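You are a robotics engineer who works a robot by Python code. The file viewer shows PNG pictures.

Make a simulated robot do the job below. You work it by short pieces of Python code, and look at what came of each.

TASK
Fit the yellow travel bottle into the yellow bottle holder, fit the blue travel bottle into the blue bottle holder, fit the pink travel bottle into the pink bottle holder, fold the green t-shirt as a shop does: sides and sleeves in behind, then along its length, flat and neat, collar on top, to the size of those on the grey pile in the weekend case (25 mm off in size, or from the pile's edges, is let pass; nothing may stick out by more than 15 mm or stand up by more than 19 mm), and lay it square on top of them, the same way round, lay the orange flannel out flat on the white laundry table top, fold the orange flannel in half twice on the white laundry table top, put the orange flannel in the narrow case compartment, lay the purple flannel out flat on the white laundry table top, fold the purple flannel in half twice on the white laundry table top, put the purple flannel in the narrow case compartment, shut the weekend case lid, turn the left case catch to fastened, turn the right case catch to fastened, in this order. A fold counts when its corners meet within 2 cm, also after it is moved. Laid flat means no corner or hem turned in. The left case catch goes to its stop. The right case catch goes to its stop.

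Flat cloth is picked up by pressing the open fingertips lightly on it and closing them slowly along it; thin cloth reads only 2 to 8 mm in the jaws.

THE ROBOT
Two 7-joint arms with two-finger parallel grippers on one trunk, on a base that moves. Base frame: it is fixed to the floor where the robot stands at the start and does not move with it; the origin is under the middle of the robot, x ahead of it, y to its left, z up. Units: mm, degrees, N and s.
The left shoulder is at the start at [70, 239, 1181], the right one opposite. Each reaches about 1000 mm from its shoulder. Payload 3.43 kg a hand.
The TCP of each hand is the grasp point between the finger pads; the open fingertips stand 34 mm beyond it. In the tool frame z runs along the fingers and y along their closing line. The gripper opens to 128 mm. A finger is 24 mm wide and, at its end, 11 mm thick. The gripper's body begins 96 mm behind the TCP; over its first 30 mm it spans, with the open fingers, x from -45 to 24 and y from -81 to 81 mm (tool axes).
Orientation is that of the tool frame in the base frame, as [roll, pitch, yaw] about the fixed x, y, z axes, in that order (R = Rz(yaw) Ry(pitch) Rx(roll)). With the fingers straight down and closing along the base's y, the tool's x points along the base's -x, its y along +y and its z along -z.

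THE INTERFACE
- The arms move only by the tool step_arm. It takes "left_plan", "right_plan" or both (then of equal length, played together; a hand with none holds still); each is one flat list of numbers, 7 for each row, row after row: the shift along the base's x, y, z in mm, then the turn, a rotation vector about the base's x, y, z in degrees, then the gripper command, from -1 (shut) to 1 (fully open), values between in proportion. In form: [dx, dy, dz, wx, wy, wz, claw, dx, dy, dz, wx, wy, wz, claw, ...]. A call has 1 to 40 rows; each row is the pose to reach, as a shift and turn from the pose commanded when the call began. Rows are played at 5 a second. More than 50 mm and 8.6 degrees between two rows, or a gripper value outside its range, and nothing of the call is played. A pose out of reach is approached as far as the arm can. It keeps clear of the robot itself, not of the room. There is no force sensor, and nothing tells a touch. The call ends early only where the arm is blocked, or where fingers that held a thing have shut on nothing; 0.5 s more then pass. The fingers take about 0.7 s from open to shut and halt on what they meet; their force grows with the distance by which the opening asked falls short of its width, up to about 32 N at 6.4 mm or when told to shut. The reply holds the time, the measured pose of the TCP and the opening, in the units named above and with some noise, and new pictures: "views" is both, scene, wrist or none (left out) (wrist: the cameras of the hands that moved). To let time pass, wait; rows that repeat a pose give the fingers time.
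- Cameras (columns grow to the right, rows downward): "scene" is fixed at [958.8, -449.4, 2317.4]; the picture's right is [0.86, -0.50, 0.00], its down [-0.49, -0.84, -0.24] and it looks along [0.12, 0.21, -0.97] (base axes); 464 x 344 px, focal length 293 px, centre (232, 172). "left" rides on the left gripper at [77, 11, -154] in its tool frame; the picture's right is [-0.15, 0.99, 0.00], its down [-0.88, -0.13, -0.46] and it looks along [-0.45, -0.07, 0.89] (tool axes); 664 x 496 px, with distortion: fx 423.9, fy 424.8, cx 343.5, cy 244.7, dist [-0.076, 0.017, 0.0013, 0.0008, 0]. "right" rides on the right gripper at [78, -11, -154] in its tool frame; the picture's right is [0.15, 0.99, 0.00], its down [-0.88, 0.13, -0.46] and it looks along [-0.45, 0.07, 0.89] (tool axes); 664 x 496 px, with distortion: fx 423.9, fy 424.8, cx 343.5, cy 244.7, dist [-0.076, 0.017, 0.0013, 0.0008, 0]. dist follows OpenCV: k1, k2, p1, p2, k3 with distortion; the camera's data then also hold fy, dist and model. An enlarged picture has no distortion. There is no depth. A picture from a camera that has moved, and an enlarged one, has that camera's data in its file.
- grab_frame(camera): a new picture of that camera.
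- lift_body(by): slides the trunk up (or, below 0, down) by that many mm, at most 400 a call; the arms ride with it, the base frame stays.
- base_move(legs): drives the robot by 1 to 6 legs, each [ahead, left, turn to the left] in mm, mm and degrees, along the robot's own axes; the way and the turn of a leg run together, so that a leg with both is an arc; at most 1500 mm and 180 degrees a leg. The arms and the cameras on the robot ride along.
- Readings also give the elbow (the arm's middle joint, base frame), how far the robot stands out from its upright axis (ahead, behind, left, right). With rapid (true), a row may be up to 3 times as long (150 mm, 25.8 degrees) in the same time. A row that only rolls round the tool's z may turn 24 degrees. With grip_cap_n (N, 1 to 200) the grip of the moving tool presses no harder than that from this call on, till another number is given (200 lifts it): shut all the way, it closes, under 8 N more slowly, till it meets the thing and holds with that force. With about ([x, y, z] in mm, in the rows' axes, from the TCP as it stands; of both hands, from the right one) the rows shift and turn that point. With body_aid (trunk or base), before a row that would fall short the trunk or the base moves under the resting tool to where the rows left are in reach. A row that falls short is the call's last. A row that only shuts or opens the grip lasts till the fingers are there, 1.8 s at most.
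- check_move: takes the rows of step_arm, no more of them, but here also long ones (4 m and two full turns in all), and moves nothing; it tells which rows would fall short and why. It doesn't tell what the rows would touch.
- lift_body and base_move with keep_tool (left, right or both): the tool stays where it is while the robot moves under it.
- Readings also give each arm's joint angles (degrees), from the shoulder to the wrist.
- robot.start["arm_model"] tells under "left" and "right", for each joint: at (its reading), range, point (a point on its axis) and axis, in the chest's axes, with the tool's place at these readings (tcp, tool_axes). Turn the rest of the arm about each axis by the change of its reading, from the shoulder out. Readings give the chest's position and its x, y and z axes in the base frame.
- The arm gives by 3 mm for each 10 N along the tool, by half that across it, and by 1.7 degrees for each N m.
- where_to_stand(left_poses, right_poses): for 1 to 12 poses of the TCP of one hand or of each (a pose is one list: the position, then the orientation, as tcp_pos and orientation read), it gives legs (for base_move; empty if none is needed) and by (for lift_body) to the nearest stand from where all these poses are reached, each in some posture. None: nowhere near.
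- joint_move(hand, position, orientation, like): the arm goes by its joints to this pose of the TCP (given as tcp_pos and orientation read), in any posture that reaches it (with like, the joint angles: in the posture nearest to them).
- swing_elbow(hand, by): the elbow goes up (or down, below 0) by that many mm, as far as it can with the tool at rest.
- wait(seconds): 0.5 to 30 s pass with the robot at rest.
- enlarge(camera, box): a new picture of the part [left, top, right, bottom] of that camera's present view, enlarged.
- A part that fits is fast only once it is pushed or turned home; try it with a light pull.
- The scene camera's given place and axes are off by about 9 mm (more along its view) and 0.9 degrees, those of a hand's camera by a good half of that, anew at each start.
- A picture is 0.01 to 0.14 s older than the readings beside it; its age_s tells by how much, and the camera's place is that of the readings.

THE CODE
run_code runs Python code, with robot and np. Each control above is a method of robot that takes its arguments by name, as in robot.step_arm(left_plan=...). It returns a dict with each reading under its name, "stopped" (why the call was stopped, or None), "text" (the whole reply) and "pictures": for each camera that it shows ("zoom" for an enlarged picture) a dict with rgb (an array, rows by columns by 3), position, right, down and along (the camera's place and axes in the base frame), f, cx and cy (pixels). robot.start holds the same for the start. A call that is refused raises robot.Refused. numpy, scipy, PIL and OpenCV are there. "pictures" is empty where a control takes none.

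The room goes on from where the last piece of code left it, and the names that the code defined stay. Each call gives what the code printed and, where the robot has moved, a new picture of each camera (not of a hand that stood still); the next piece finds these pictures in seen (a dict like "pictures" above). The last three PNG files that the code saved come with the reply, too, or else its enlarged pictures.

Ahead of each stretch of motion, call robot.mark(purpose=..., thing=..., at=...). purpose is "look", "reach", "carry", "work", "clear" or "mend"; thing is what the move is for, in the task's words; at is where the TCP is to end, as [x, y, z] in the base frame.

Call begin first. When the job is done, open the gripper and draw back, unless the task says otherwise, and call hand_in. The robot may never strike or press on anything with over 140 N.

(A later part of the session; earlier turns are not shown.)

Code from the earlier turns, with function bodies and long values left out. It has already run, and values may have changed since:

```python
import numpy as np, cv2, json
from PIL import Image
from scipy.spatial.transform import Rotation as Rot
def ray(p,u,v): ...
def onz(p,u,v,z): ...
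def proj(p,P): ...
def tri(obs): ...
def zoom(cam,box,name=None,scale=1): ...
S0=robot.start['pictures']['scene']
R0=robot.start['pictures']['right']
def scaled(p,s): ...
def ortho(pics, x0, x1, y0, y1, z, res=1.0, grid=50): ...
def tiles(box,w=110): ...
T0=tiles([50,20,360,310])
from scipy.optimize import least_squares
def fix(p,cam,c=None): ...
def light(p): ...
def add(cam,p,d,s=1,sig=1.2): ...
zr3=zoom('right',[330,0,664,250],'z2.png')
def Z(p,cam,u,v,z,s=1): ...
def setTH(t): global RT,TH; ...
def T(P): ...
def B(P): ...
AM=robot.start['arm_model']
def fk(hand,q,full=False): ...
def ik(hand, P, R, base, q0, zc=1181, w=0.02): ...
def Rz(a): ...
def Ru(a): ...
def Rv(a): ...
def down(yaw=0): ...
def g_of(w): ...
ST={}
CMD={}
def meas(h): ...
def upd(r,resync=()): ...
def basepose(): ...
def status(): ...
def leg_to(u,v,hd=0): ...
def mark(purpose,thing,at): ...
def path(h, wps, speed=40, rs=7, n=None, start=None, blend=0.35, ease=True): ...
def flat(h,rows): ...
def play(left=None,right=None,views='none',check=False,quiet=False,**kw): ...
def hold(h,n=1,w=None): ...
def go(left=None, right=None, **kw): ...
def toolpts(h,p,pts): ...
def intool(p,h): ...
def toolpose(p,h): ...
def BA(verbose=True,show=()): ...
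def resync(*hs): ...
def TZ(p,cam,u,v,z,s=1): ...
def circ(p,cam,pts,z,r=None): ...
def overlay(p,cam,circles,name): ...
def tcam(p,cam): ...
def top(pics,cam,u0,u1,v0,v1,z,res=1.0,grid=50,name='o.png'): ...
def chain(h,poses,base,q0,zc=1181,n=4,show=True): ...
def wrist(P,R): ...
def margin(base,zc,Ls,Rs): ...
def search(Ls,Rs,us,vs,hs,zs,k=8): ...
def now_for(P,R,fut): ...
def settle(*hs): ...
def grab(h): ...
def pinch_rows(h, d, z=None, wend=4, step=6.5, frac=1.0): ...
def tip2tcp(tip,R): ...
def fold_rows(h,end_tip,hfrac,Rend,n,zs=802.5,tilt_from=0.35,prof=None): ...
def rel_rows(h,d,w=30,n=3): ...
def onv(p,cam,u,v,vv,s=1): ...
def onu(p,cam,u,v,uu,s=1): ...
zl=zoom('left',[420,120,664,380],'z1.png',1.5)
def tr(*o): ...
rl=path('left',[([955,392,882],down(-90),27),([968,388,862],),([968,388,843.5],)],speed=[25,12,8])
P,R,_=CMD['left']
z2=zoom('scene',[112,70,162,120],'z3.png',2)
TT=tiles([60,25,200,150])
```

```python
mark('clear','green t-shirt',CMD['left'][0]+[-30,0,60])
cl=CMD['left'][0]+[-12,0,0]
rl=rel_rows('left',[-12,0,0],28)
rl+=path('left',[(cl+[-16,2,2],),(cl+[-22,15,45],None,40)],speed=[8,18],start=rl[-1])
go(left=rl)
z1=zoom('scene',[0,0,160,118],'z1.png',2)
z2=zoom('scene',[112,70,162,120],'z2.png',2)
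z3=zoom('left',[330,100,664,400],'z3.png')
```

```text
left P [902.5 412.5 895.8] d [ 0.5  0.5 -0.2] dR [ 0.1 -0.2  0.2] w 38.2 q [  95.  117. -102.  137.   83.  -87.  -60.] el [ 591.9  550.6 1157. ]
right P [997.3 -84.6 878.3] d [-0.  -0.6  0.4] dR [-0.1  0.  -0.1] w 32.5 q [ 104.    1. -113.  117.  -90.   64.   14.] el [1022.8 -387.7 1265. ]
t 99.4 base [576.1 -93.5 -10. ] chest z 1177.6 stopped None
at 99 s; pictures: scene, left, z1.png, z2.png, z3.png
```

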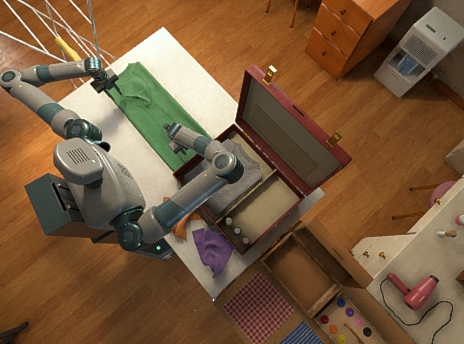

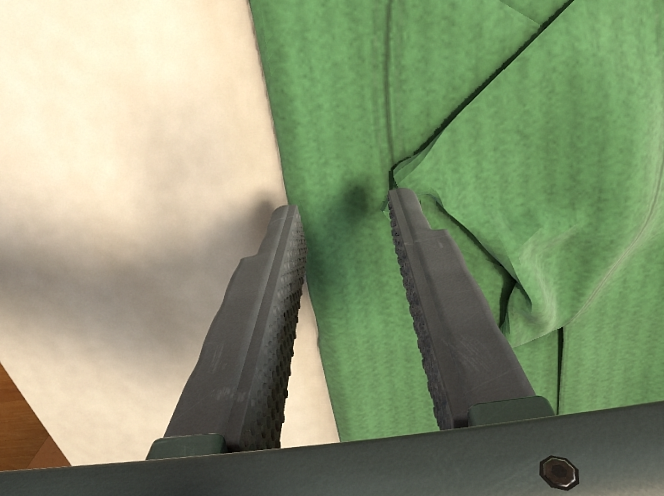

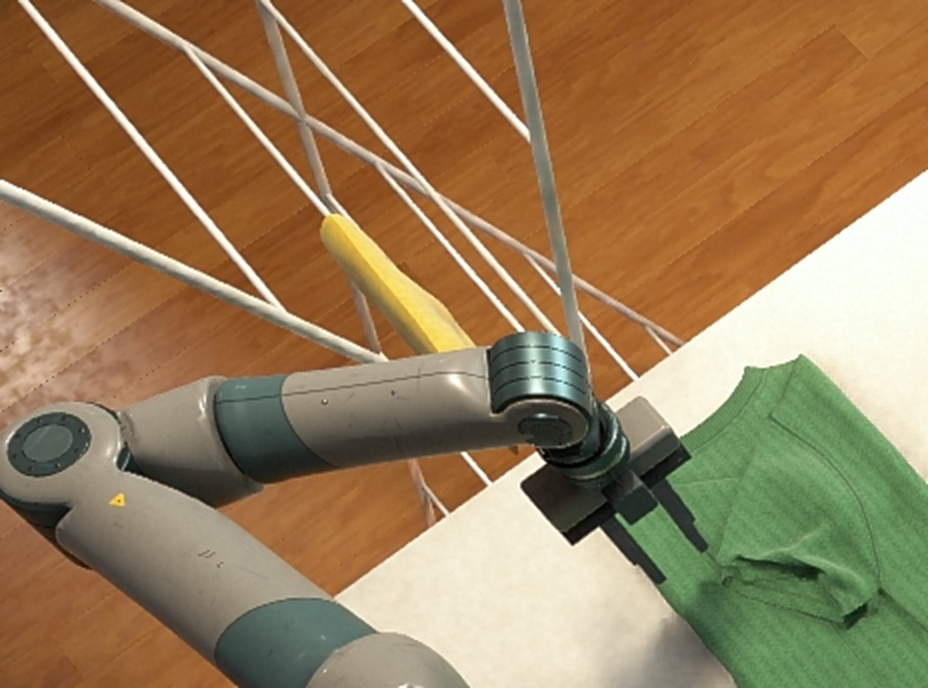

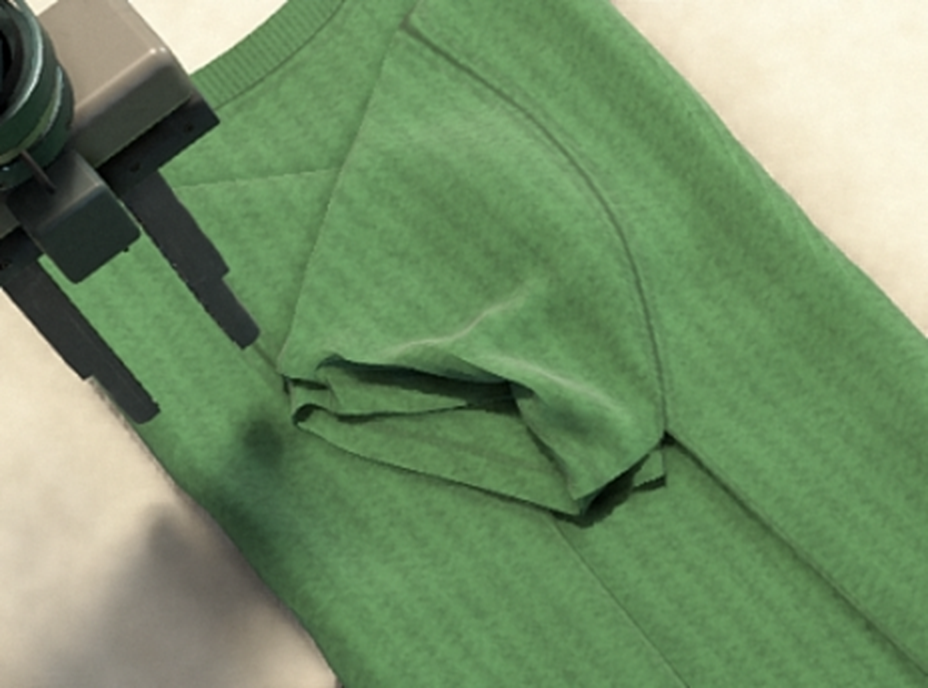

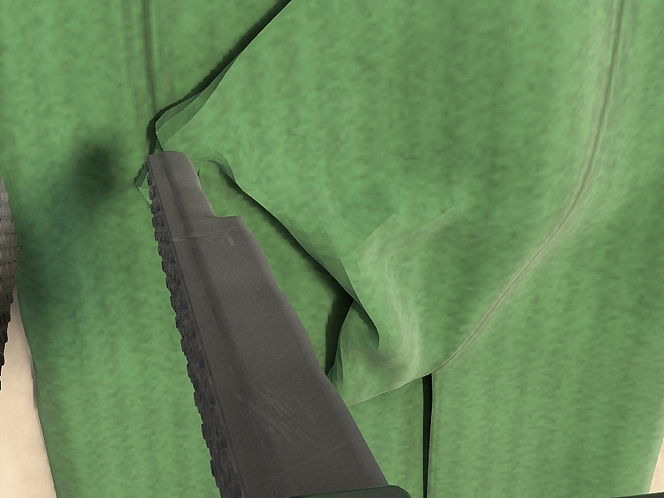

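```python
pl=tcam(z3,'left'); ps=tcam(z2,'scene')
def epi(pa,ca,uv,sa,pb,cb,zs,sb=1):
    out=[]
    for z in zs:
        X=Z(pa,ca,uv[0],uv[1],z,sa); q=proj(fix(pb,cb),X)[0]; out.append((z,np.round(T(X)[:2]),np.round((q+.5)*sb-.5)))
    return out
for uv in [(515,385),(455,353),(335,355),(600,400),(578,497)]:
    print(uv,epi(z2,'scene',uv,2,z3,'left',[810,820,830,840]))
for uv in [(0,185),(278,308),(22,0),(510,0),(528,140),(408,0),(575,330),(325,215),(100,0),(185,47),(265,0),(680,345),(430,520)]:
    print(uv,[np.round(TZ(z1,'scene',*uv,z,2)[:2]) for z in (0,400,800,1100,1400)])
```

```text
(515, 385) [(810, array([998., 350.]), array([350., 263.])), (820, array([997., 343.]), array([357., 291.])), (830, array([996., 337.]), array([364., 321.])), (840, array([995., 330.]), array([372., 352.]))]
(455, 353) [(810, array([988., 378.]), array([325., 200.])), (820, array([987., 371.]), array([332., 228.])), (830, array([986., 365.]), array([339., 258.])), (840, array([986., 358.]), array([347., 289.]))]
(335, 355) [(810, array([950., 410.]), array([217., 131.])), (820, array([950., 403.]), array([222., 159.])), (830, array([949., 397.]), array([227., 189.])), (840, array([949., 390.]), array([233., 221.]))]
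(600, 400) [(810, array([1020.,  321.]), array([403., 318.])), (820, array([1019.,  315.]), array([411., 346.])), (830, array([1018.,  308.]), array([419., 375.])), (840, array([1017.,  302.]), array([427., 405.]))]
(578, 497) [(810, array([987., 292.]), array([319., 385.])), (820, array([986., 286.]), array([324., 412.])), (830, array([985., 280.]), array([331., 440.])), (840, array([984., 274.]), array([337., 470.]))]
(0, 185) [array([ 497., 2291.]), array([ 560., 1789.]), array([ 624., 1287.]), array([672., 910.]), array([720., 534.])]
(278, 308) [array([ 708., 1795.]), array([ 735., 1379.]), array([762., 963.]), array([783., 651.]), array([803., 339.])]
(22, 0) [array([ 710., 2582.]), array([ 737., 2030.]), array([ 764., 1477.]), array([ 784., 1063.]), array([804., 649.])]
(510, 0) [array([1316., 2034.]), array([1238., 1576.]), array([1160., 1119.]), array([1101.,  776.]), array([1043.,  433.])]
(528, 140) [array([1181., 1788.]), array([1127., 1373.]), array([1072.,  958.]), array([1031.,  647.]), array([990., 336.])]
(408, 0) [array([1190., 2148.]), array([1134., 1671.]), array([1077., 1194.]), array([1035.,  836.]), array([993., 478.])]
(575, 330) [array([1035., 1448.]), array([1006., 1092.]), array([976., 736.]), array([954., 469.]), array([932., 202.])]
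(325, 215) [array([ 858., 1890.]), array([ 859., 1457.]), array([ 860., 1025.]), array([861., 700.]), array([862., 376.])]
(100, 0) [array([ 808., 2494.]), array([ 817., 1957.]), array([ 827., 1420.]), array([ 835., 1017.]), array([842., 614.])]
(185, 47) [array([ 863., 2318.]), array([ 863., 1811.]), array([ 864., 1305.]), array([864., 925.]), array([864., 545.])]
(265, 0) [array([1013., 2308.]), array([ 987., 1803.]), array([ 962., 1298.]), array([942., 920.]), array([923., 541.])]
(680, 345) [array([1142., 1316.]), array([1094.,  983.]), array([1046.,  650.]), array([1010.,  400.]), array([974., 150.])]
(430, 520) [array([ 679., 1325.]), array([711., 990.]), array([744., 655.]), array([768., 404.]), array([792., 153.])]
at 99 s; pictures: none, as the robot has not moved
```

```python
def plane(p,cam,a,b,s=1):
    q=tcam(p,cam); o,d1=ray(q,(a[0]+.5)/s-.5,(a[1]+.5)/s-.5); _,d2=ray(q,(b[0]+.5)/s-.5,(b[1]+.5)/s-.5)
    n=np.cross(d1,d2); n/=np.linalg.norm(n); return o,n
lines={'A':((0,185),(385,360)),'B':((510,0),(578,335)),'A2':((100,0),(680,345)),'B2':((265,0),(430,520))}
PL={k:plane(z1,'scene',*v,2) for k,v in lines.items()}
for a,b in (('A','A2'),('B','B2')):
    d=np.cross(PL[a][1],PL[b][1]); print(a,'dir',np.array2string(d/np.linalg.norm(d),precision=3))
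for k,(o,n) in PL.items():
    out=[]
    for uv in ((612,326),(664,383)):
        o2,d=ray(tcam(zr3,'right'),*uv); out.append(o2+d*((o-o2)@n)/(d@n))
    print(k,out)
for k in ('A','B'):
    o,n=PL[k]
    for vv in (720,800,900):
        print(k,vv,[(z,round(o[0]-(n[1]*(vv-o[1])+n[2]*(z-o[2]))/n[0])) for z in (0,400,800,1200)])
Image.fromarray(cv2.resize(R0['rgb'][100:230,560:664],None,fx=5,fy=5,interpolation=cv2.INTER_CUBIC)).save('z1.png')
im=S0['rgb'][0:120,0:150]; Image.fromarray(T0[0]['rgb']).resize((928,688)).save('z2.png')
```

```text
A dir [ 0.325  0.043 -0.945]
B dir [0.375 0.116 0.92 ]
A [array([ 1199.5,  1947.6, -1545.6]), array([1073.2, 1390.3, -557.7])]
B [array([719.2, 703.4,  97.7]), array([771.8, 701.2, 252.3])]
A2 [array([ 1808.1,  3523.9, -3627.7]), array([ 1429.9,  2205.8, -1516.3])]
B2 [array([561.9, 296. , 635.9]), array([595.5, 298. , 726.3])]
A 720 [(0, 1150), (400, 1005), (800, 860), (1200, 715)]
A 800 [(0, 1117), (400, 972), (800, 827), (1200, 682)]
A 900 [(0, 1075), (400, 930), (800, 785), (1200, 640)]
B 720 [(0, 693), (400, 832), (800, 971), (1200, 1110)]
B 800 [(0, 731), (400, 870), (800, 1009), (1200, 1148)]
B 900 [(0, 778), (400, 917), (800, 1056), (1200, 1195)]
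at 99 s; pictures: z1.png, z2.png
```

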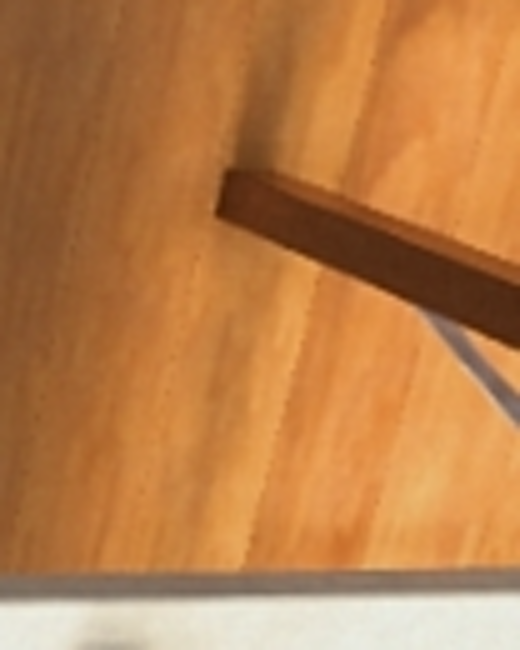

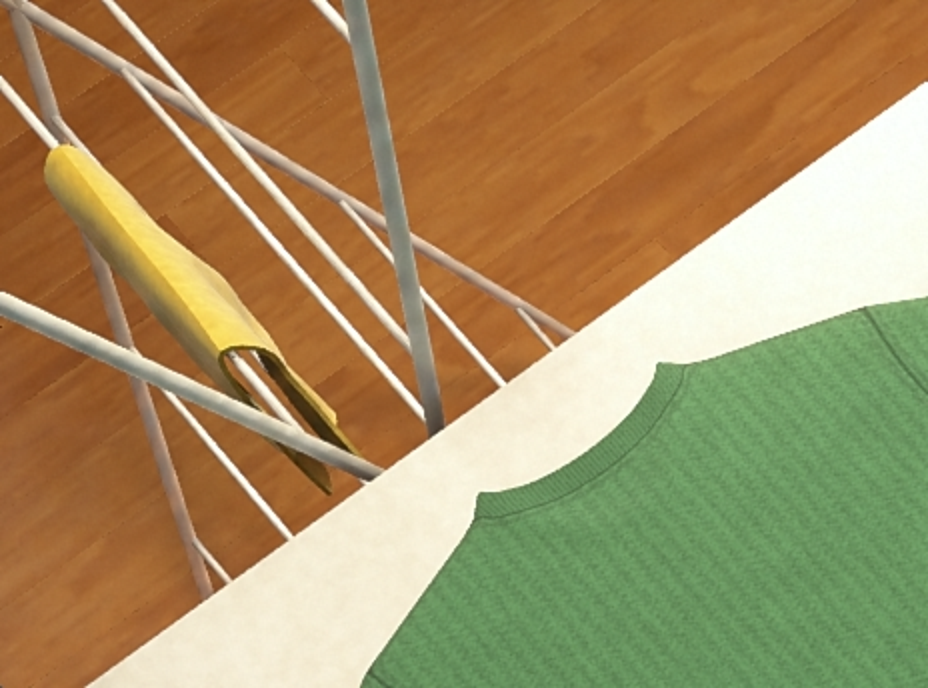

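```python
def segd(a,b,c,d):
    s=np.linspace(0,1,15)[:,None]; A=a+(b-a)*s; C=c+(d-c)*s
    return np.linalg.norm(A[:,None]-C[None],axis=2).min()
def caps(pts,P,R):
    P=np.array(P,float)
    return [(pts[1],pts[3],60),(pts[3],pts[5],52),(pts[5],P-110*R[:,2],50),(P-115*R[:,2]-50*R[:,1],P-115*R[:,2]+50*R[:,1],40),(P-150*R[:,2],P-160*R[:,2]+80*R[:,0],25)]
def clear(c1,c2): return min(segd(a,b,c,d)-r-s for a,b,r in c1 for c,d,s in c2)
def ik3(hand,P,R,base,q0,q3,zc=1179):
    Rb=Rz(base[2]); Pc=Rb.T@(np.array(P,float)-[base[0],base[1],zc])-[5,0,0]; Rc=Rb.T@R
    rg=np.array(AM[hand]['range']); q0=np.clip(np.array(q0,float),rg[:,0]+2.1,rg[:,1]-2.1)
    def f(q):
        p,r=fk(hand,q); return np.concatenate([p-Pc,300*Rot.from_matrix(r@Rc.T).as_rotvec(),[0.3*(q[2]-q3)]])
    s=least_squares(f,q0,bounds=(rg[:,0]+2,rg[:,1]-2),max_nfev=60)
    pts=fk(hand,s.x,True)[2]; pts=(pts+[5,0,0])@Rb.T+[base[0],base[1],zc]
    return s.x,float(np.linalg.norm(s.fun[:6])),pts
Y180=down(180)
seq=[((1120,522,840),(884,522,840),Y180),((1120,500,990),(884,500,990),Y180),((1120,260,1060),(884,260,1060),Y180),((1120,-12,852),(884,-12,852),Ru(20)@Y180),((1115,-25,842),(890,-25,842),Y180),((1100,60,1130),(875,60,1130),Y180)]
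print((Ru(20)@Y180)[:,2])
for base in ((490,130,-5),(490,100,5),(510,60,10)):
    for q3 in (-112,-138):
        print(base,q3); ql=[100,40,-110,90,100,-75,-120]; qr=[100,0,-110,60,-80,70,100]
        for Pl,Pr,R in seq:
            ql,el,pl_=ik3('left',Pl,R,base,ql,q3); qr,er,pr_=ik3('right',Pr,R,base,qr,-110)
            print('  ',np.round(ql),round(el),np.round(pl_[3]),'|',np.round(qr),round(er),np.round(pr_[3]),'clr',round(clear(caps(pl_,Pl,R),caps(pr_,Pr,R))))
```

```text
[ 0.   0.3 -0.9]
(490, 130, -5) -112
   [  94.   60. -112.   95.   90.  -71. -141.] 0 [ 851.  697. 1183.] | [  70.  -21.  -90.   84. -111.   81.   99.] 117 [ 919.   37. 1045.] clr 65
   [ 110.   59. -112.   98.  100.  -85. -139.] 0 [ 845.  695. 1253.] | [ 98. -21. -90.  86. -83.  76. 102.] 102 [ 939.   36. 1234.] clr 47
   [ 116.   33. -112.   97.  111.  -81. -117.] 0 [ 939.  543. 1335.] | [ 133.  -10. -110.  105.  -50.   58.   90.] 0 [ 861.  -38. 1454.] clr 80
   [  90.  -13. -112.   54.   97.  -91. -109.] 0 [ 979.  200. 1168.] | [  89.   44. -110.  135. -105.   56.   88.] 0 [ 844. -416. 1163.] clr 81
   [  92.   -3. -112.   70.  101.  -70. -105.] 0 [1002.  275. 1186.] | [  90.   32. -110.  133. -104.   75.   97.] 0 [ 899. -350. 1170.] clr 70
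   [ 122.    8. -112.   80.  125.  -81. -112.] 0 [ 951.  361. 1399.] | [ 138.   20. -110.  125.  -51.   67.   84.] 0 [ 814. -252. 1480.] clr 70
(490, 130, -5) -138
   [ 110.   54. -138.   95.  101.  -58. -142.] 0 [ 871.  673. 1248.] | [  70.  -21.  -90.   84. -111.   81.   99.] 117 [ 919.   37. 1045.] clr 79
   [ 126.   53. -138.   98.  110.  -71. -143.] 0 [ 845.  670. 1324.] | [ 98. -21. -90.  86. -83.  76. 102.] 102 [ 939.   36. 1234.] clr 61
   [ 131.   24. -138.   97.  129.  -64. -128.] 0 [ 909.  489. 1427.] | [ 133.  -10. -110.  105.  -50.   58.   90.] 0 [ 861.  -38. 1454.] clr 80
   [ 101.  -20. -138.   54.  125.  -77. -115.] 0 [ 957.  159. 1229.] | [  89.   44. -110.  135. -105.   56.   88.] 0 [ 844. -416. 1163.] clr 81
   [ 105.  -12. -138.   70.  130.  -52. -115.] 0 [ 976.  218. 1268.] | [  90.   32. -110.  133. -104.   75.   97.] 0 [ 899. -350. 1170.] clr 70
   [ 136.   -2. -138.   80.  151.  -67. -129.] 0 [ 888.  301. 1474.] | [ 138.   20. -110.  125.  -51.   67.   84.] 0 [ 814. -252. 1480.] clr 70
(490, 100, 5) -112
   [  93.   46. -112.   84.   94.  -71. -148.] 0 [ 831.  661. 1185.] | [  74.  -21.  -90.   76. -107.   82.  102.] 81 [ 936.   84. 1071.] clr 59
   [ 108.   46. -112.   87.  103.  -82. -147.] 0 [ 823.  656. 1266.] | [ 97. -21. -90.  78. -83.  81. 104.] 64 [ 949.   85. 1229.] clr 40
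   [ 115.   22. -112.   88.  114.  -80. -126.] 0 [ 900.  513. 1342.] | [ 129.   -4. -110.  108.  -54.   61.  100.] 0 [ 910.  -44. 1442.] clr 71
   [  83.  -21.  -98.   47.   80.  -99. -117.] 5 [ 939.  196. 1127.] | [  87.   51. -110.  142. -112.   58.   99.] 0 [ 898. -421. 1155.] clr 70
   [  91.  -13. -112.   62.  103.  -71. -113.] 0 [ 960.  258. 1179.] | [  89.   39. -110.  139. -106.   77.  107.] 0 [ 953. -346. 1162.] clr 70
   [ 122.   -1. -112.   73.  128.  -81. -120.] 0 [ 909.  337. 1399.] | [ 138.   25. -110.  129.  -52.   68.   93.] 0 [ 868. -261. 1472.] clr 69
(490, 100, 5) -138
   [ 107.   39. -138.   84.  110.  -56. -152.] 0 [ 854.  628. 1256.] | [  74.  -21.  -90.   76. -107.   82.  102.] 81 [ 936.   84. 1071.] clr 76
   [ 122.   38. -138.   87.  118.  -67. -153.] 0 [ 826.  620. 1343.] | [ 97. -21. -90.  78. -83.  81. 104.] 64 [ 949.   85. 1229.] clr 59
   [ 129.   13. -138.   88.  136.  -63. -138.] 0 [ 873.  449. 1430.] | [ 129.   -4. -110.  108.  -54.   61.  100.] 0 [ 910.  -44. 1442.] clr 57
   [  86.  -21. -104.   48.   87.  -95. -116.] 7 [ 941.  197. 1143.] | [  87.   51. -110.  142. -112.   58.   99.] 0 [ 898. -421. 1155.] clr 73
   [ 104.  -21. -137.   62.  134.  -55. -123.] 0 [ 939.  206. 1252.] | [  89.   39. -110.  139. -106.   77.  107.] 0 [ 953. -346. 1162.] clr 70
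   [ 136.  -11. -138.   73.  157.  -68. -138.] 0 [ 853.  269. 1463.] | [ 138.   25. -110.  129.  -52.   68.   93.] 0 [ 868. -261. 1472.] clr 50
(510, 60, 10) -112
   [  93.   43. -112.   81.   96.  -71. -154.] 0 [ 820.  633. 1184.] | [  74.  -21.  -90.   74. -106.   81.  105.] 84 [ 957.   83. 1075.] clr 54
   [ 107.   43. -112.   84.  104.  -82. -152.] 0 [ 810.  629. 1268.] | [ 97. -21. -90.  76. -84.  81. 107.] 67 [ 969.   85. 1227.] clr 34
   [ 115.   21. -112.   89.  114.  -79. -129.] 0 [ 886.  499. 1345.] | [ 130.   -5. -110.  107.  -54.   61.  105.] 0 [ 937.  -39. 1444.] clr 66
   [  85.  -21. -102.   54.   84.  -97. -115.] 2 [ 950.  195. 1138.] | [  86.   49. -110.  142. -113.   58.  106.] 25 [ 971. -410. 1147.] clr 73
   [  92.  -13. -112.   68.  101.  -70. -112.] 0 [ 965.  258. 1185.] | [  88.   37. -110.  142. -108.   78.  117.] 3 [1017. -328. 1154.] clr 70
   [ 124.   -2. -112.   77.  129.  -79. -122.] 0 [ 900.  330. 1409.] | [ 140.   23. -110.  131.  -50.   65.  100.] 0 [ 907. -254. 1487.] clr 68
(510, 60, 10) -138
   [ 106.   36. -138.   81.  113.  -56. -158.] 0 [ 844.  601. 1255.] | [  74.  -21.  -90.   74. -106.   81.  105.] 84 [ 957.   83. 1075.] clr 73
   [ 121.   35. -138.   84.  120.  -67. -158.] 0 [ 817.  591. 1344.] | [ 97. -21. -90.  76. -84.  81. 107.] 67 [ 969.   85. 1227.] clr 54
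   [ 130.   11. -138.   89.  136.  -62. -142.] 0 [ 862.  430. 1434.] | [ 130.   -5. -110.  107.  -54.   61.  105.] 0 [ 937.  -39. 1444.] clr 49
   [  87.  -21. -107.   55.   89.  -94. -114.] 4 [ 952.  196. 1153.] | [  86.   49. -110.  142. -113.   58.  106.] 25 [ 971. -410. 1147.] clr 74
   [ 105.  -21. -135.   68.  130.  -53. -121.] 0 [ 946.  203. 1262.] | [  88.   37. -110.  142. -108.   78.  117.] 3 [1017. -328. 1154.] clr 70
   [ 139.  -12. -138.   77.  159.  -66. -141.] 0 [ 843.  251. 1476.] | [ 140.   23. -110.  131.  -50.   65.  100.] 0 [ 907. -254. 1487.] clr 42
at 99 s; pictures: none, as the robot has not moved
```

```python
RACK=[(np.array([1150,702,0.]),np.array([655,702,1400.]),12),(np.array([685,702,0.]),np.array([1172,702,1400.]),12)]
def rackclr(c):
    m=1e9
    for a,b,r in c:
        for s in np.linspace(0,1,20):
            p=a+(b-a)*s
            du=max(0,(868-0.365*(p[2]-800) if p[2]>800 else 680)-p[0]); dv=max(0,702-p[1])
            m=min(m,np.hypot(du,dv)-r-12)
    return m
def test(seq,q3=-112,ql=[100,40,-110,90,100,-75,-120],qr=[100,0,-110,60,-80,70,100],zc=1179):
    for base,Pl,Rl,Pr,Rr in seq:
        ql,el,pl_=ik3('left',Pl,Rl,base,ql,q3,zc); qr,er,pr_=ik3('right',Pr,Rr,base,qr,-110,zc)
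        cl=caps(pl_,Pl,Rl)
        print('  ',np.round(ql),round(el),np.round(pl_[3]),'|',np.round(qr),round(er),np.round(pr_[3]),'clr',round(clear(cl,caps(pr_,Pr,Rr))),'rack',round(rackclr(cl)))
for b in ((520,70,35),(520,90,30),(540,60,30)):
    b2=(b[0],b[1]-320,b[2]); print(b)
    test([(b,(884,522,840),Y180,(1120,522,840),Y180),(b,(884,504,990),Y180,(1120,504,990),Y180),(b,(884,480,1040),Y180,(1120,480,1040),Y180),
          (b2,(884,160,1040),Y180,(1120,160,1040),Y180),(b2,(884,0,852),Ru(20)@Y180,(1120,0,852),Ru(20)@Y180),(b2,(884,-50,880),Y180,(1120,-50,880),Y180),
          (b2,(1115,0,845),Y180,(890,0,845),Y180),(b2,(1115,60,1130),Y180,(890,60,1130),Y180)])
```

```text
(520, 70, 35)
   [  94.   34. -112.  109.   86.  -70. -141.] 0 [ 619.  698. 1192.] | [  88.   -4. -110.   43.  -76.   75.   80.] 0 [1030.  206. 1154.] clr 81 rack 5
   [ 112.   33. -112.  112.  104.  -75. -142.] 0 [ 608.  682. 1307.] | [ 102.    1. -110.   52.  -68.   82.   83.] 0 [1047.  175. 1259.] clr 81 rack -4
   [ 118.   31. -112.  112.  110.  -75. -141.] 0 [ 610.  664. 1349.] | [ 107.    5. -110.   58.  -66.   84.   84.] 0 [1056.  149. 1297.] clr 81 rack -3
   [ 118.   31. -112.  112.  110.  -75. -141.] 0 [ 610.  344. 1349.] | [ 107.    5. -110.   58.  -66.   84.   84.] 0 [1056. -171. 1297.] clr 81 rack 291
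   [  94.    2. -112.  117.   80.  -88.  -99.] 0 [ 800.  222. 1199.] | [  92.   38. -110.  104.  -97.   52.  102.] 0 [1145. -400. 1182.] clr 81 rack 408
   [ 101.    6. -112.  119.   90.  -67. -104.] 0 [ 779.  242. 1250.] | [  97.   35. -110.  101.  -87.   73.  100.] 0 [1142. -373. 1212.] clr 81 rack 388
   [  92.   -8. -112.   65.  102.  -71. -145.] 0 [ 835.  158. 1184.] | [  93.   16. -110.  119.  -97.   72.  139.] 0 [1109. -234. 1190.] clr 22 rack 472
   [ 118.   -5. -112.   57.  126.  -87. -160.] 0 [ 790.  153. 1366.] | [ 130.    9. -110.  103.  -52.   72.  116.] 0 [1008. -245. 1450.] clr -42 rack 477
(520, 90, 30)
   [  93.   40. -112.  115.   84.  -71. -135.] 0 [ 638.  725. 1189.] | [  87.   -9. -110.   40.  -76.   76.   77.] 0 [1016.  209. 1151.] clr 81 rack -18
   [ 112.   39. -112.  118.  102.  -76. -136.] 0 [ 627.  710. 1303.] | [ 102.   -4. -110.   50.  -67.   82.   80.] 0 [1033.  179. 1258.] clr 81 rack -32
   [ 119.   36. -112.  118.  109.  -76. -135.] 0 [ 630.  692. 1346.] | [ 107.   -0. -110.   56.  -64.   84.   82.] 0 [1042.  152. 1297.] clr 81 rack -32
   [ 119.   36. -112.  118.  109.  -76. -135.] 0 [ 630.  372. 1346.] | [ 107.   -0. -110.   56.  -64.   84.   82.] 0 [1042. -168. 1297.] clr 81 rack 261
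   [  94.    4. -112.  120.   81.  -89.  -93.] 0 [ 832.  230. 1197.] | [  92.   34. -110.  102.  -95.   51.   99.] 0 [1130. -400. 1183.] clr 81 rack 400
   [ 101.    8. -112.  123.   88.  -67.  -97.] 0 [ 811.  253. 1247.] | [  97.   30. -110.   99.  -87.   73.   97.] 0 [1128. -373. 1214.] clr 81 rack 377
   [  93.   -2. -112.   71.  100.  -70. -139.] 0 [ 855.  186. 1190.] | [  93.   12. -110.  118.  -97.   72.  137.] 0 [1099. -242. 1191.] clr 39 rack 444
   [ 119.    1. -112.   65.  125.  -85. -153.] 0 [ 802.  187. 1376.] | [ 132.    6. -110.  103.  -50.   70.  112.] 0 [ 990. -249. 1459.] clr -19 rack 443
(540, 60, 30)
   [  93.   45. -112.  116.   84.  -71. -138.] 0 [ 625.  708. 1187.] | [  86.  -15. -110.   30.  -75.   77.   74.] 0 [1000.  213. 1142.] clr 81 rack -2
   [ 112.   44. -112.  119.  101.  -77. -139.] 0 [ 614.  695. 1295.] | [ 101.   -9. -110.   44.  -66.   84.   79.] 0 [1029.  179. 1251.] clr 81 rack -13
   [ 119.   41. -112.  119.  108.  -78. -138.] 0 [ 618.  680. 1336.] | [ 107.   -5. -110.   51.  -63.   85.   82.] 0 [1041.  152. 1292.] clr 81 rack -13
   [ 119.   41. -112.  119.  108.  -78. -138.] 0 [ 618.  360. 1336.] | [ 107.   -5. -110.   51.  -63.   85.   82.] 0 [1041. -168. 1292.] clr 81 rack 275
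   [  93.    9. -112.  125.   79.  -91.  -94.] 0 [ 831.  232. 1190.] | [  92.   30. -110.  101.  -96.   52.  103.] 0 [1149. -399. 1184.] clr 81 rack 398
   [ 100.   14. -112.  127.   86.  -69.  -98.] 0 [ 808.  255. 1241.] | [  97.   26. -110.   98.  -86.   72.  100.] 0 [1145. -372. 1216.] clr 81 rack 375
   [  93.    3. -112.   77.   99.  -70. -138.] 0 [ 858.  189. 1193.] | [  93.    7. -110.  115.  -95.   71.  138.] 0 [1103. -237. 1195.] clr 41 rack 441
   [ 119.    6. -112.   70.  124.  -85. -153.] 0 [ 802.  187. 1380.] | [ 132.    1. -110.   99.  -48.   70.  112.] 0 [ 990. -249. 1460.] clr -18 rack 443
at 99 s; pictures: none, as the robot has not moved
```

```python
for b in ((520,30,45),(500,40,50),(520,10,52),(480,70,45)):
    b2=(b[0],b[1]-320,b[2]); print(b)
    test([(b,(884,522,840),Y180,(1120,522,840),Y180),(b,(884,490,1030),Y180,(1120,490,1030),Y180),
          (b2,(884,0,852),Ru(20)@Y180,(1120,0,852),Ru(20)@Y180),(b2,(884,-50,880),Y180,(1120,-50,880),Y180)])
```

```text
(520, 30, 45)
   [  94.   23. -112.   96.   91.  -69. -153.] 0 [ 588.  636. 1194.] | [  89.    7. -110.   47.  -77.   74.   84.] 0 [1056.  201. 1159.] clr 81 rack 52
   [ 115.   21. -112.  100.  112.  -75. -154.] 0 [ 576.  607. 1342.] | [ 106.   13. -110.   59.  -68.   84.   88.] 0 [1076.  155. 1286.] clr 81 rack 60
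   [  95.   -3. -112.  111.   79.  -86. -110.] 0 [ 738.  195. 1204.] | [  92.   48. -110.  107. -100.   53.  107.] 0 [1168. -398. 1180.] clr 81 rack 435
   [ 101.    1. -112.  112.   93.  -66. -117.] 0 [ 717.  210. 1253.] | [  97.   44. -110.  104.  -89.   74.  104.] 0 [1166. -372. 1208.] clr 81 rack 420
(500, 40, 50)
   [  93.   13. -112.   88.   95.  -69. -157.] 0 [ 582.  617. 1194.] | [  89.   17. -110.   56.  -79.   73.   87.] 0 [1071.  200. 1166.] clr 81 rack 65
   [ 114.   12. -112.   92.  115.  -74. -158.] 0 [ 570.  586. 1346.] | [ 107.   23. -110.   66.  -70.   85.   89.] 0 [1086.  154. 1287.] clr 81 rack 78
   [  95.  -11. -112.  103.   81.  -84. -115.] 0 [ 711.  177. 1208.] | [  92.   57. -110.  109. -100.   53.  105.] 0 [1158. -400. 1178.] clr 81 rack 453
   [ 102.   -7. -112.  104.   97.  -64. -122.] 0 [ 693.  191. 1257.] | [  97.   53. -110.  106.  -90.   75.  102.] 0 [1157. -375. 1203.] clr 81 rack 440
(520, 10, 52)
   [  93.   14. -112.   87.   95.  -69. -161.] 0 [ 575.  593. 1193.] | [  89.   15. -110.   53.  -78.   74.   88.] 0 [1078.  198. 1164.] clr 81 rack 78
   [ 114.   13. -112.   91.  114.  -75. -162.] 0 [ 563.  564. 1342.] | [ 106.   21. -110.   64.  -70.   85.   91.] 0 [1096.  153. 1286.] clr 81 rack 96
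   [  95.   -8. -112.  105.   79.  -84. -117.] 0 [ 702.  171. 1207.] | [  92.   55. -110.  110. -102.   53.  110.] 0 [1181. -396. 1179.] clr 81 rack 460
   [ 102.   -5. -112.  106.   96.  -65. -125.] 0 [ 683.  183. 1256.] | [  97.   52. -110.  107.  -90.   75.  106.] 0 [1180. -371. 1204.] clr 81 rack 447
(480, 70, 45)
   [  94.   16. -112.   92.   93.  -69. -150.] 0 [ 594.  650. 1195.] | [  89.   13. -110.   52.  -78.   74.   82.] 0 [1046.  204. 1164.] clr 81 rack 42
   [ 115.   14. -112.   95.  114.  -74. -152.] 0 [ 582.  617. 1348.] | [ 106.   19. -110.   63.  -70.   85.   85.] 0 [1060.  158. 1286.] clr 81 rack 49
   [  95.  -10. -112.  102.   83.  -85. -112.] 0 [ 729.  188. 1208.] | [  92.   54. -110.  105.  -97.   52.   99.] 0 [1127. -402. 1179.] clr 81 rack 442
   [ 102.   -7. -112.  104.   97.  -65. -118.] 0 [ 712.  205. 1257.] | [  97.   50. -110.  103.  -89.   75.   97.] 0 [1128. -376. 1205.] clr 81 rack 425
at 99 s; pictures: none, as the robot has not moved
```

```python
fut=(500,25,50)
Pl,Rl=now_for([745,480,960],Y180,fut); Pr,Rr=now_for([966,403,960],Y180,fut); print(Pl,Pr)
mark('reach','green t-shirt',[884,522,840])
rl=path('left',[([990,230,965],down(-160)),(Pl,Rl,44)],speed=40,rs=8,n=21)
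rr=path('right',[([1030,-130,950],down(-140)),(Pr,Rr,44)],speed=40,rs=8,n=21)
go(left=rl,right=rr)
TT=tiles([60,25,240,200]); top(TT,'scene',800,1300,-150,660,806,0.8,name='z1.png');
```

```text
[1092.7  -78.4  960. ] [1136.4 -308.3  960. ]
left P [1093.1  -78.4  959.7] d [ 0.4 -0.1 -0.3] dR [-0.2  0.2  0.2] w 44.3 q [  94.   32.  -93.  119.   93.  -88. -143.] el [1097.   261.4 1209. ]
right P [1136.2 -309.6  960.4] d [-0.2 -1.3  0.4] dR [-0.1  0.3  0.1] w 44.5 q [ 116.   24. -125.  104.  -70.   63.  118.] el [ 943.  -550.2 1342. ]
t 104.6 base [576.1 -93.5 -10. ] chest z 1181.1 stopped None
at 105 s; pictures: scene, right, left, z1.png
```

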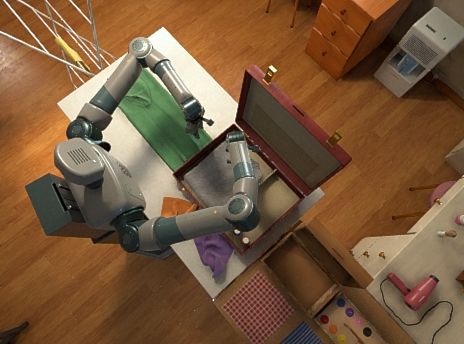

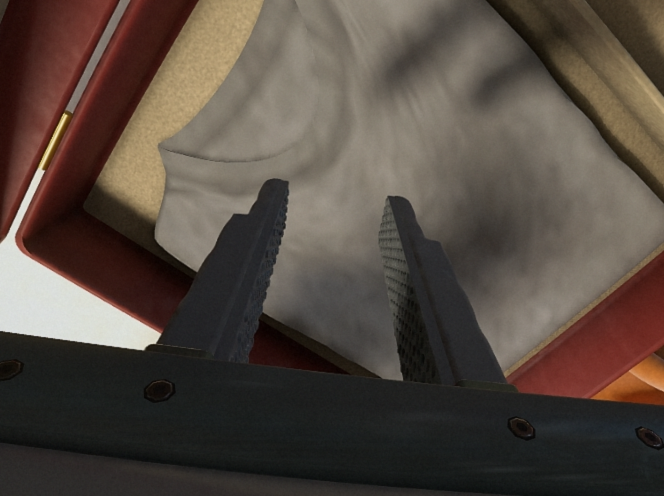

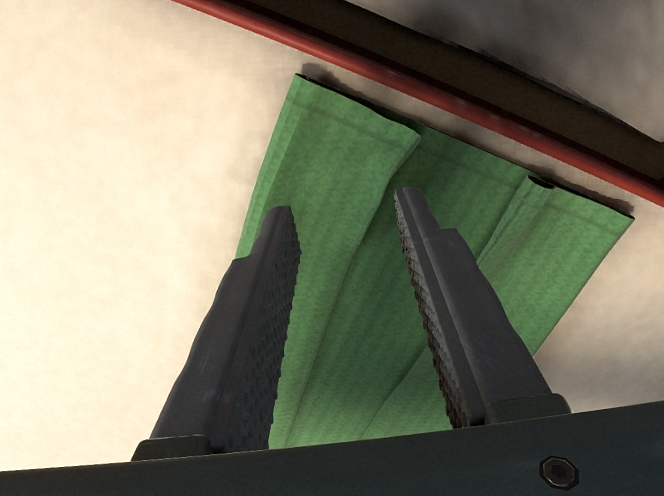

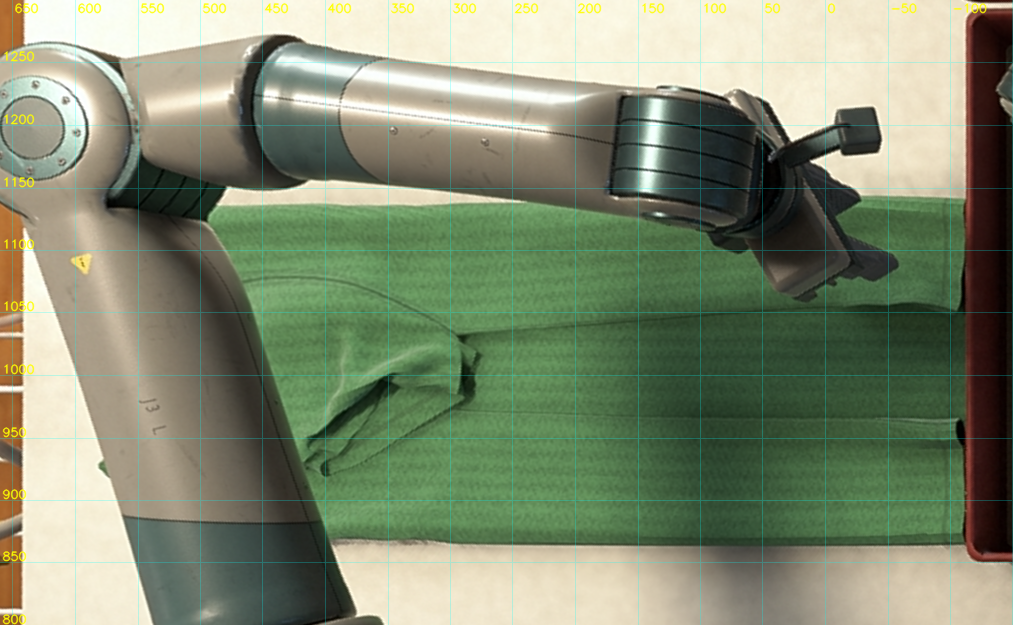

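```python
pileview=grab('right'); hemview=grab('left')
def legs_to(*poses):
    b=basepose(); out=[]
    for u,v,hd in poses:
        d=Rz(-b[2])@np.array([u-b[0],v-b[1],0]); a=np.radians(hd-b[2])
        V=np.eye(2) if abs(a)<1e-4 else np.array([[np.sin(a),-(1-np.cos(a))],[1-np.cos(a),np.sin(a)]])/a
        x=np.linalg.solve(V,d[:2]); out.append([float(x[0]),float(x[1]),float(hd-b[2])]); b=np.array([u,v,hd])
    return out
def drive(*poses,**kw):
    r=robot.base_move(legs=legs_to(*poses),**kw); upd(r,('left','right'))
    if r['stopped']: print('STOPPED',r['text'])
    settle('left','right'); status(); return r
drive((505,-45,45),(500,25,50))
```

```text
left settled [744.1 482.1 960.2]
right settled [967.4 405.2 959.9]
left P [744.5 482.1 960.1] d [ 0.5  0.  -0.1] dR [-0.1 -0.  -0. ] w 44.3 q [  94.   32.  -93.  119.   93.  -88. -143.] el [ 450.7  653.  1209. ]
right P [966.3 404.9 960. ] d [-1.1 -0.3  0.1] dR [-0.  0. -0.] w 44.5 q [ 116.   24. -125.  104.  -70.   63.  118.] el [1080.7  119.  1342. ]
t 109.0 base [502.2  28.3  50.5] chest z 1181.1 stopped None
at 109 s; pictures: scene, right, left
```

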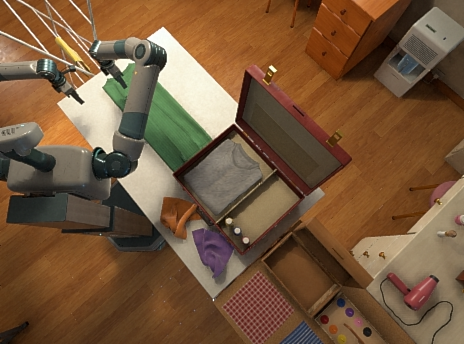

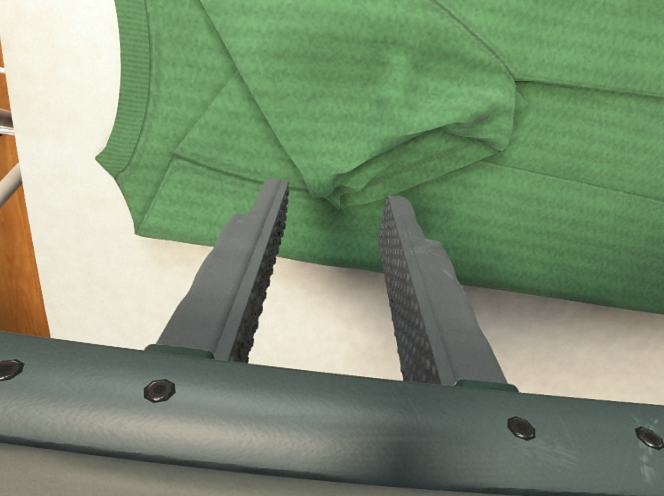

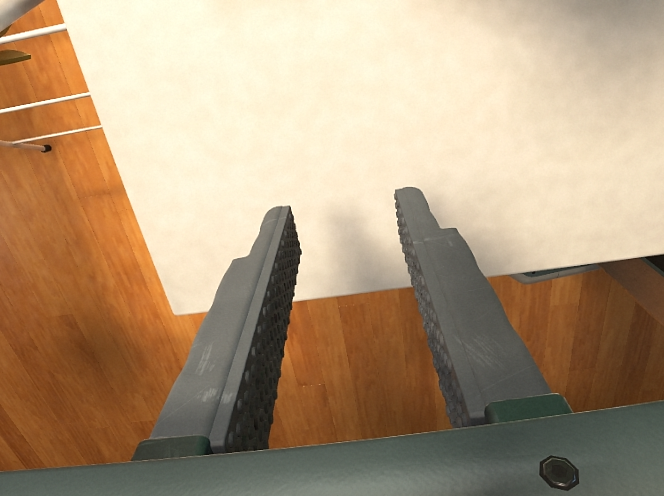

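```python
rl=path('left',[([860,510,915],Y180),([884,516,868],Y180,46)],speed=[35,18],n=9)
rr=path('right',[([1090,498,915],Y180),([1116,516,868],Y180,46)],speed=[35,18],n=9)
go(left=rl,right=rr)
pl=grab('left'); pr=grab('right')
a,_=top([pl],'left',840,980,450,620,807,0.3,grid=20,name=None); b,_=top([pr],'right',1030,1170,450,620,807,0.3,grid=20,name=None)
Image.fromarray(np.hstack([a,b])).save('z1.png')
```

```text
left P [884.4 516.4 867.9] d [ 0.4  0.4 -0.1] dR [-0.1 -0.1  0.2] w 44.3 q [  87.   16.  -96.   89.   87.  -82. -157.] el [ 560.4  613.1 1153. ]
right P [1115.1  516.2  867.7] d [-0.9  0.2 -0.3] dR [-0.2  0.1 -0. ] w 44.5 q [  97.   15. -122.   58.  -67.   69.   87.] el [1064.   196.2 1217. ]
t 111.3 base [502.2  28.3  50.5] chest z 1180.4 stopped None
at 111 s; pictures: scene, right, left, z1.png
```

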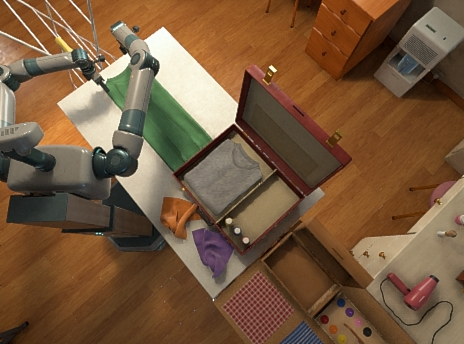

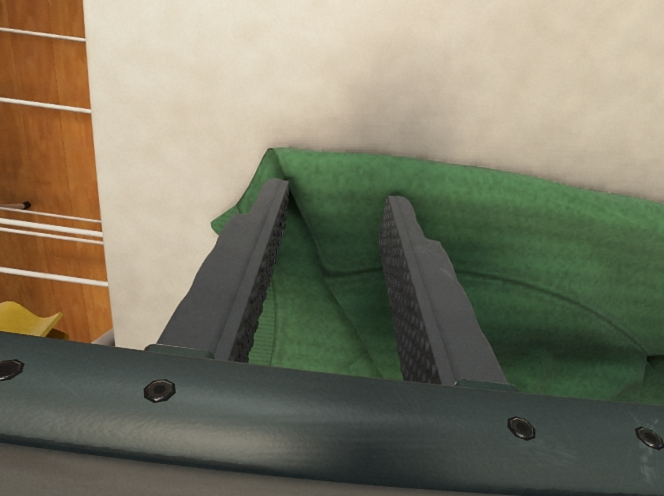

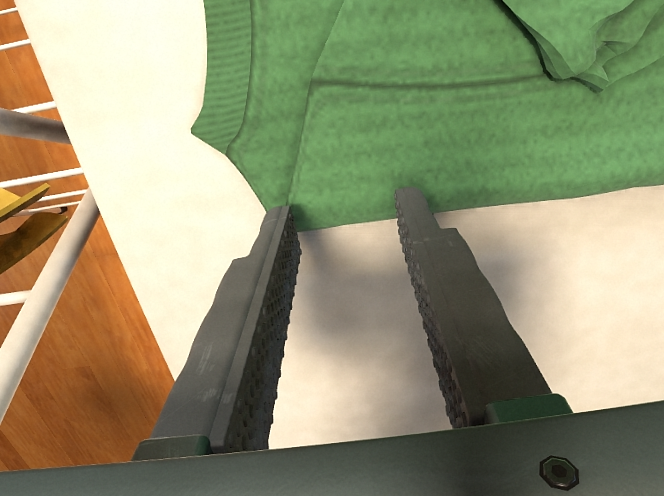

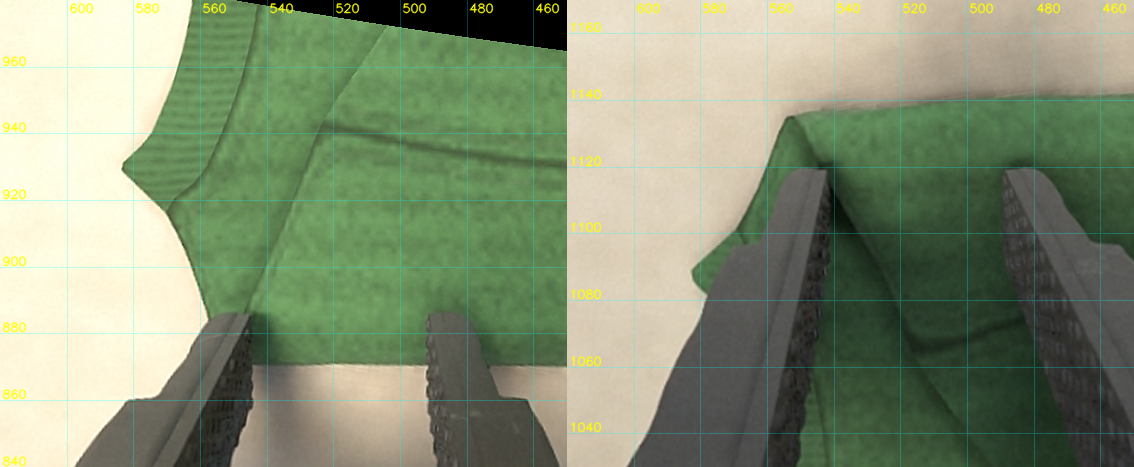

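```python
go(left=path('left',[([886,513.5,846],),([886,513.5,835.7],)],speed=[12,5],n=6),right=path('right',[([1123,513.5,846],),([1123,513.5,835.7],)],speed=[12,5],n=6))
assert 1<meas('left')[0][2]-835.7<5 and 1<meas('right')[0][2]-835.7<5
mark('work','green t-shirt',[886,495,838])
play(left=pinch_rows('left',[0,-1,0],wend=9),right=pinch_rows('right',[0,-1,0],wend=9))
```

```text
left P [886.5 513.1 838.8] d [ 0.5 -0.4  3.1] dR [-0.1 -0.2  0.2] w 44.1 q [  84.   15.  -97.   88.   84.  -81. -157.] el [ 563.8  609.5 1133. ]
right P [1122.2  513.7  839.1] d [-0.8  0.2  3.4] dR [-0.2 -0.1 -0. ] w 44.5 q [  94.   15. -122.   56.  -68.   68.   85.] el [1062.6  199.5 1195. ]
t 112.9 base [502.2  28.3  50.5] chest z 1180.6 stopped None
left P [886.8 495.9 838.8] d [0.8 0.9 3.1] dR [-0.2 -0.2 -0. ] w 3.8 q [  84.   15.  -97.   90.   84.  -81. -155.] el [ 568.4  606.6 1132. ]
right P [1121.5  496.5  839.2] d [-1.5  1.5  3.5] dR [ 0.4 -0.2 -0. ] w 4.0 q [  96.   18. -123.   62.  -69.   65.   88.] el [1076.5  180.7 1205. ]
t 114.9 base [502.2  28.3  50.5] chest z 1180.4 stopped None
at 115 s; pictures: scene, right, left
```

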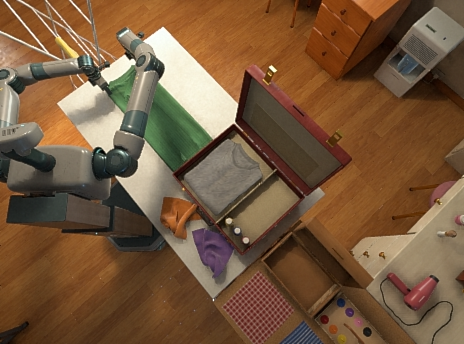

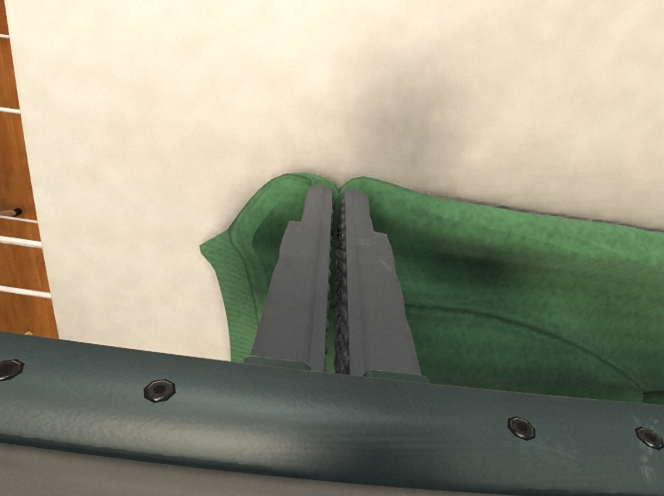

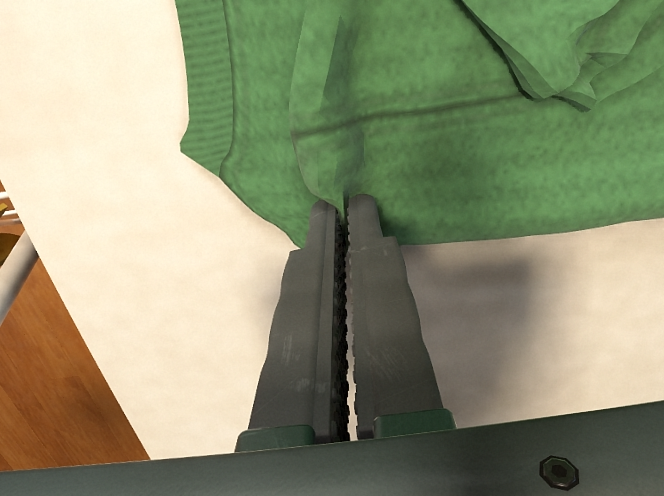

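```python
zl=zoom('left',[170,60,490,300],'z1.png',1.3); zr=zoom('right',[190,120,450,315],'z2.png',1.3)
z2=zoom('scene',[92,55,152,110],'z3.png',2)
```

```text
at 115 s; pictures: z1.png, z2.png, z3.png
```

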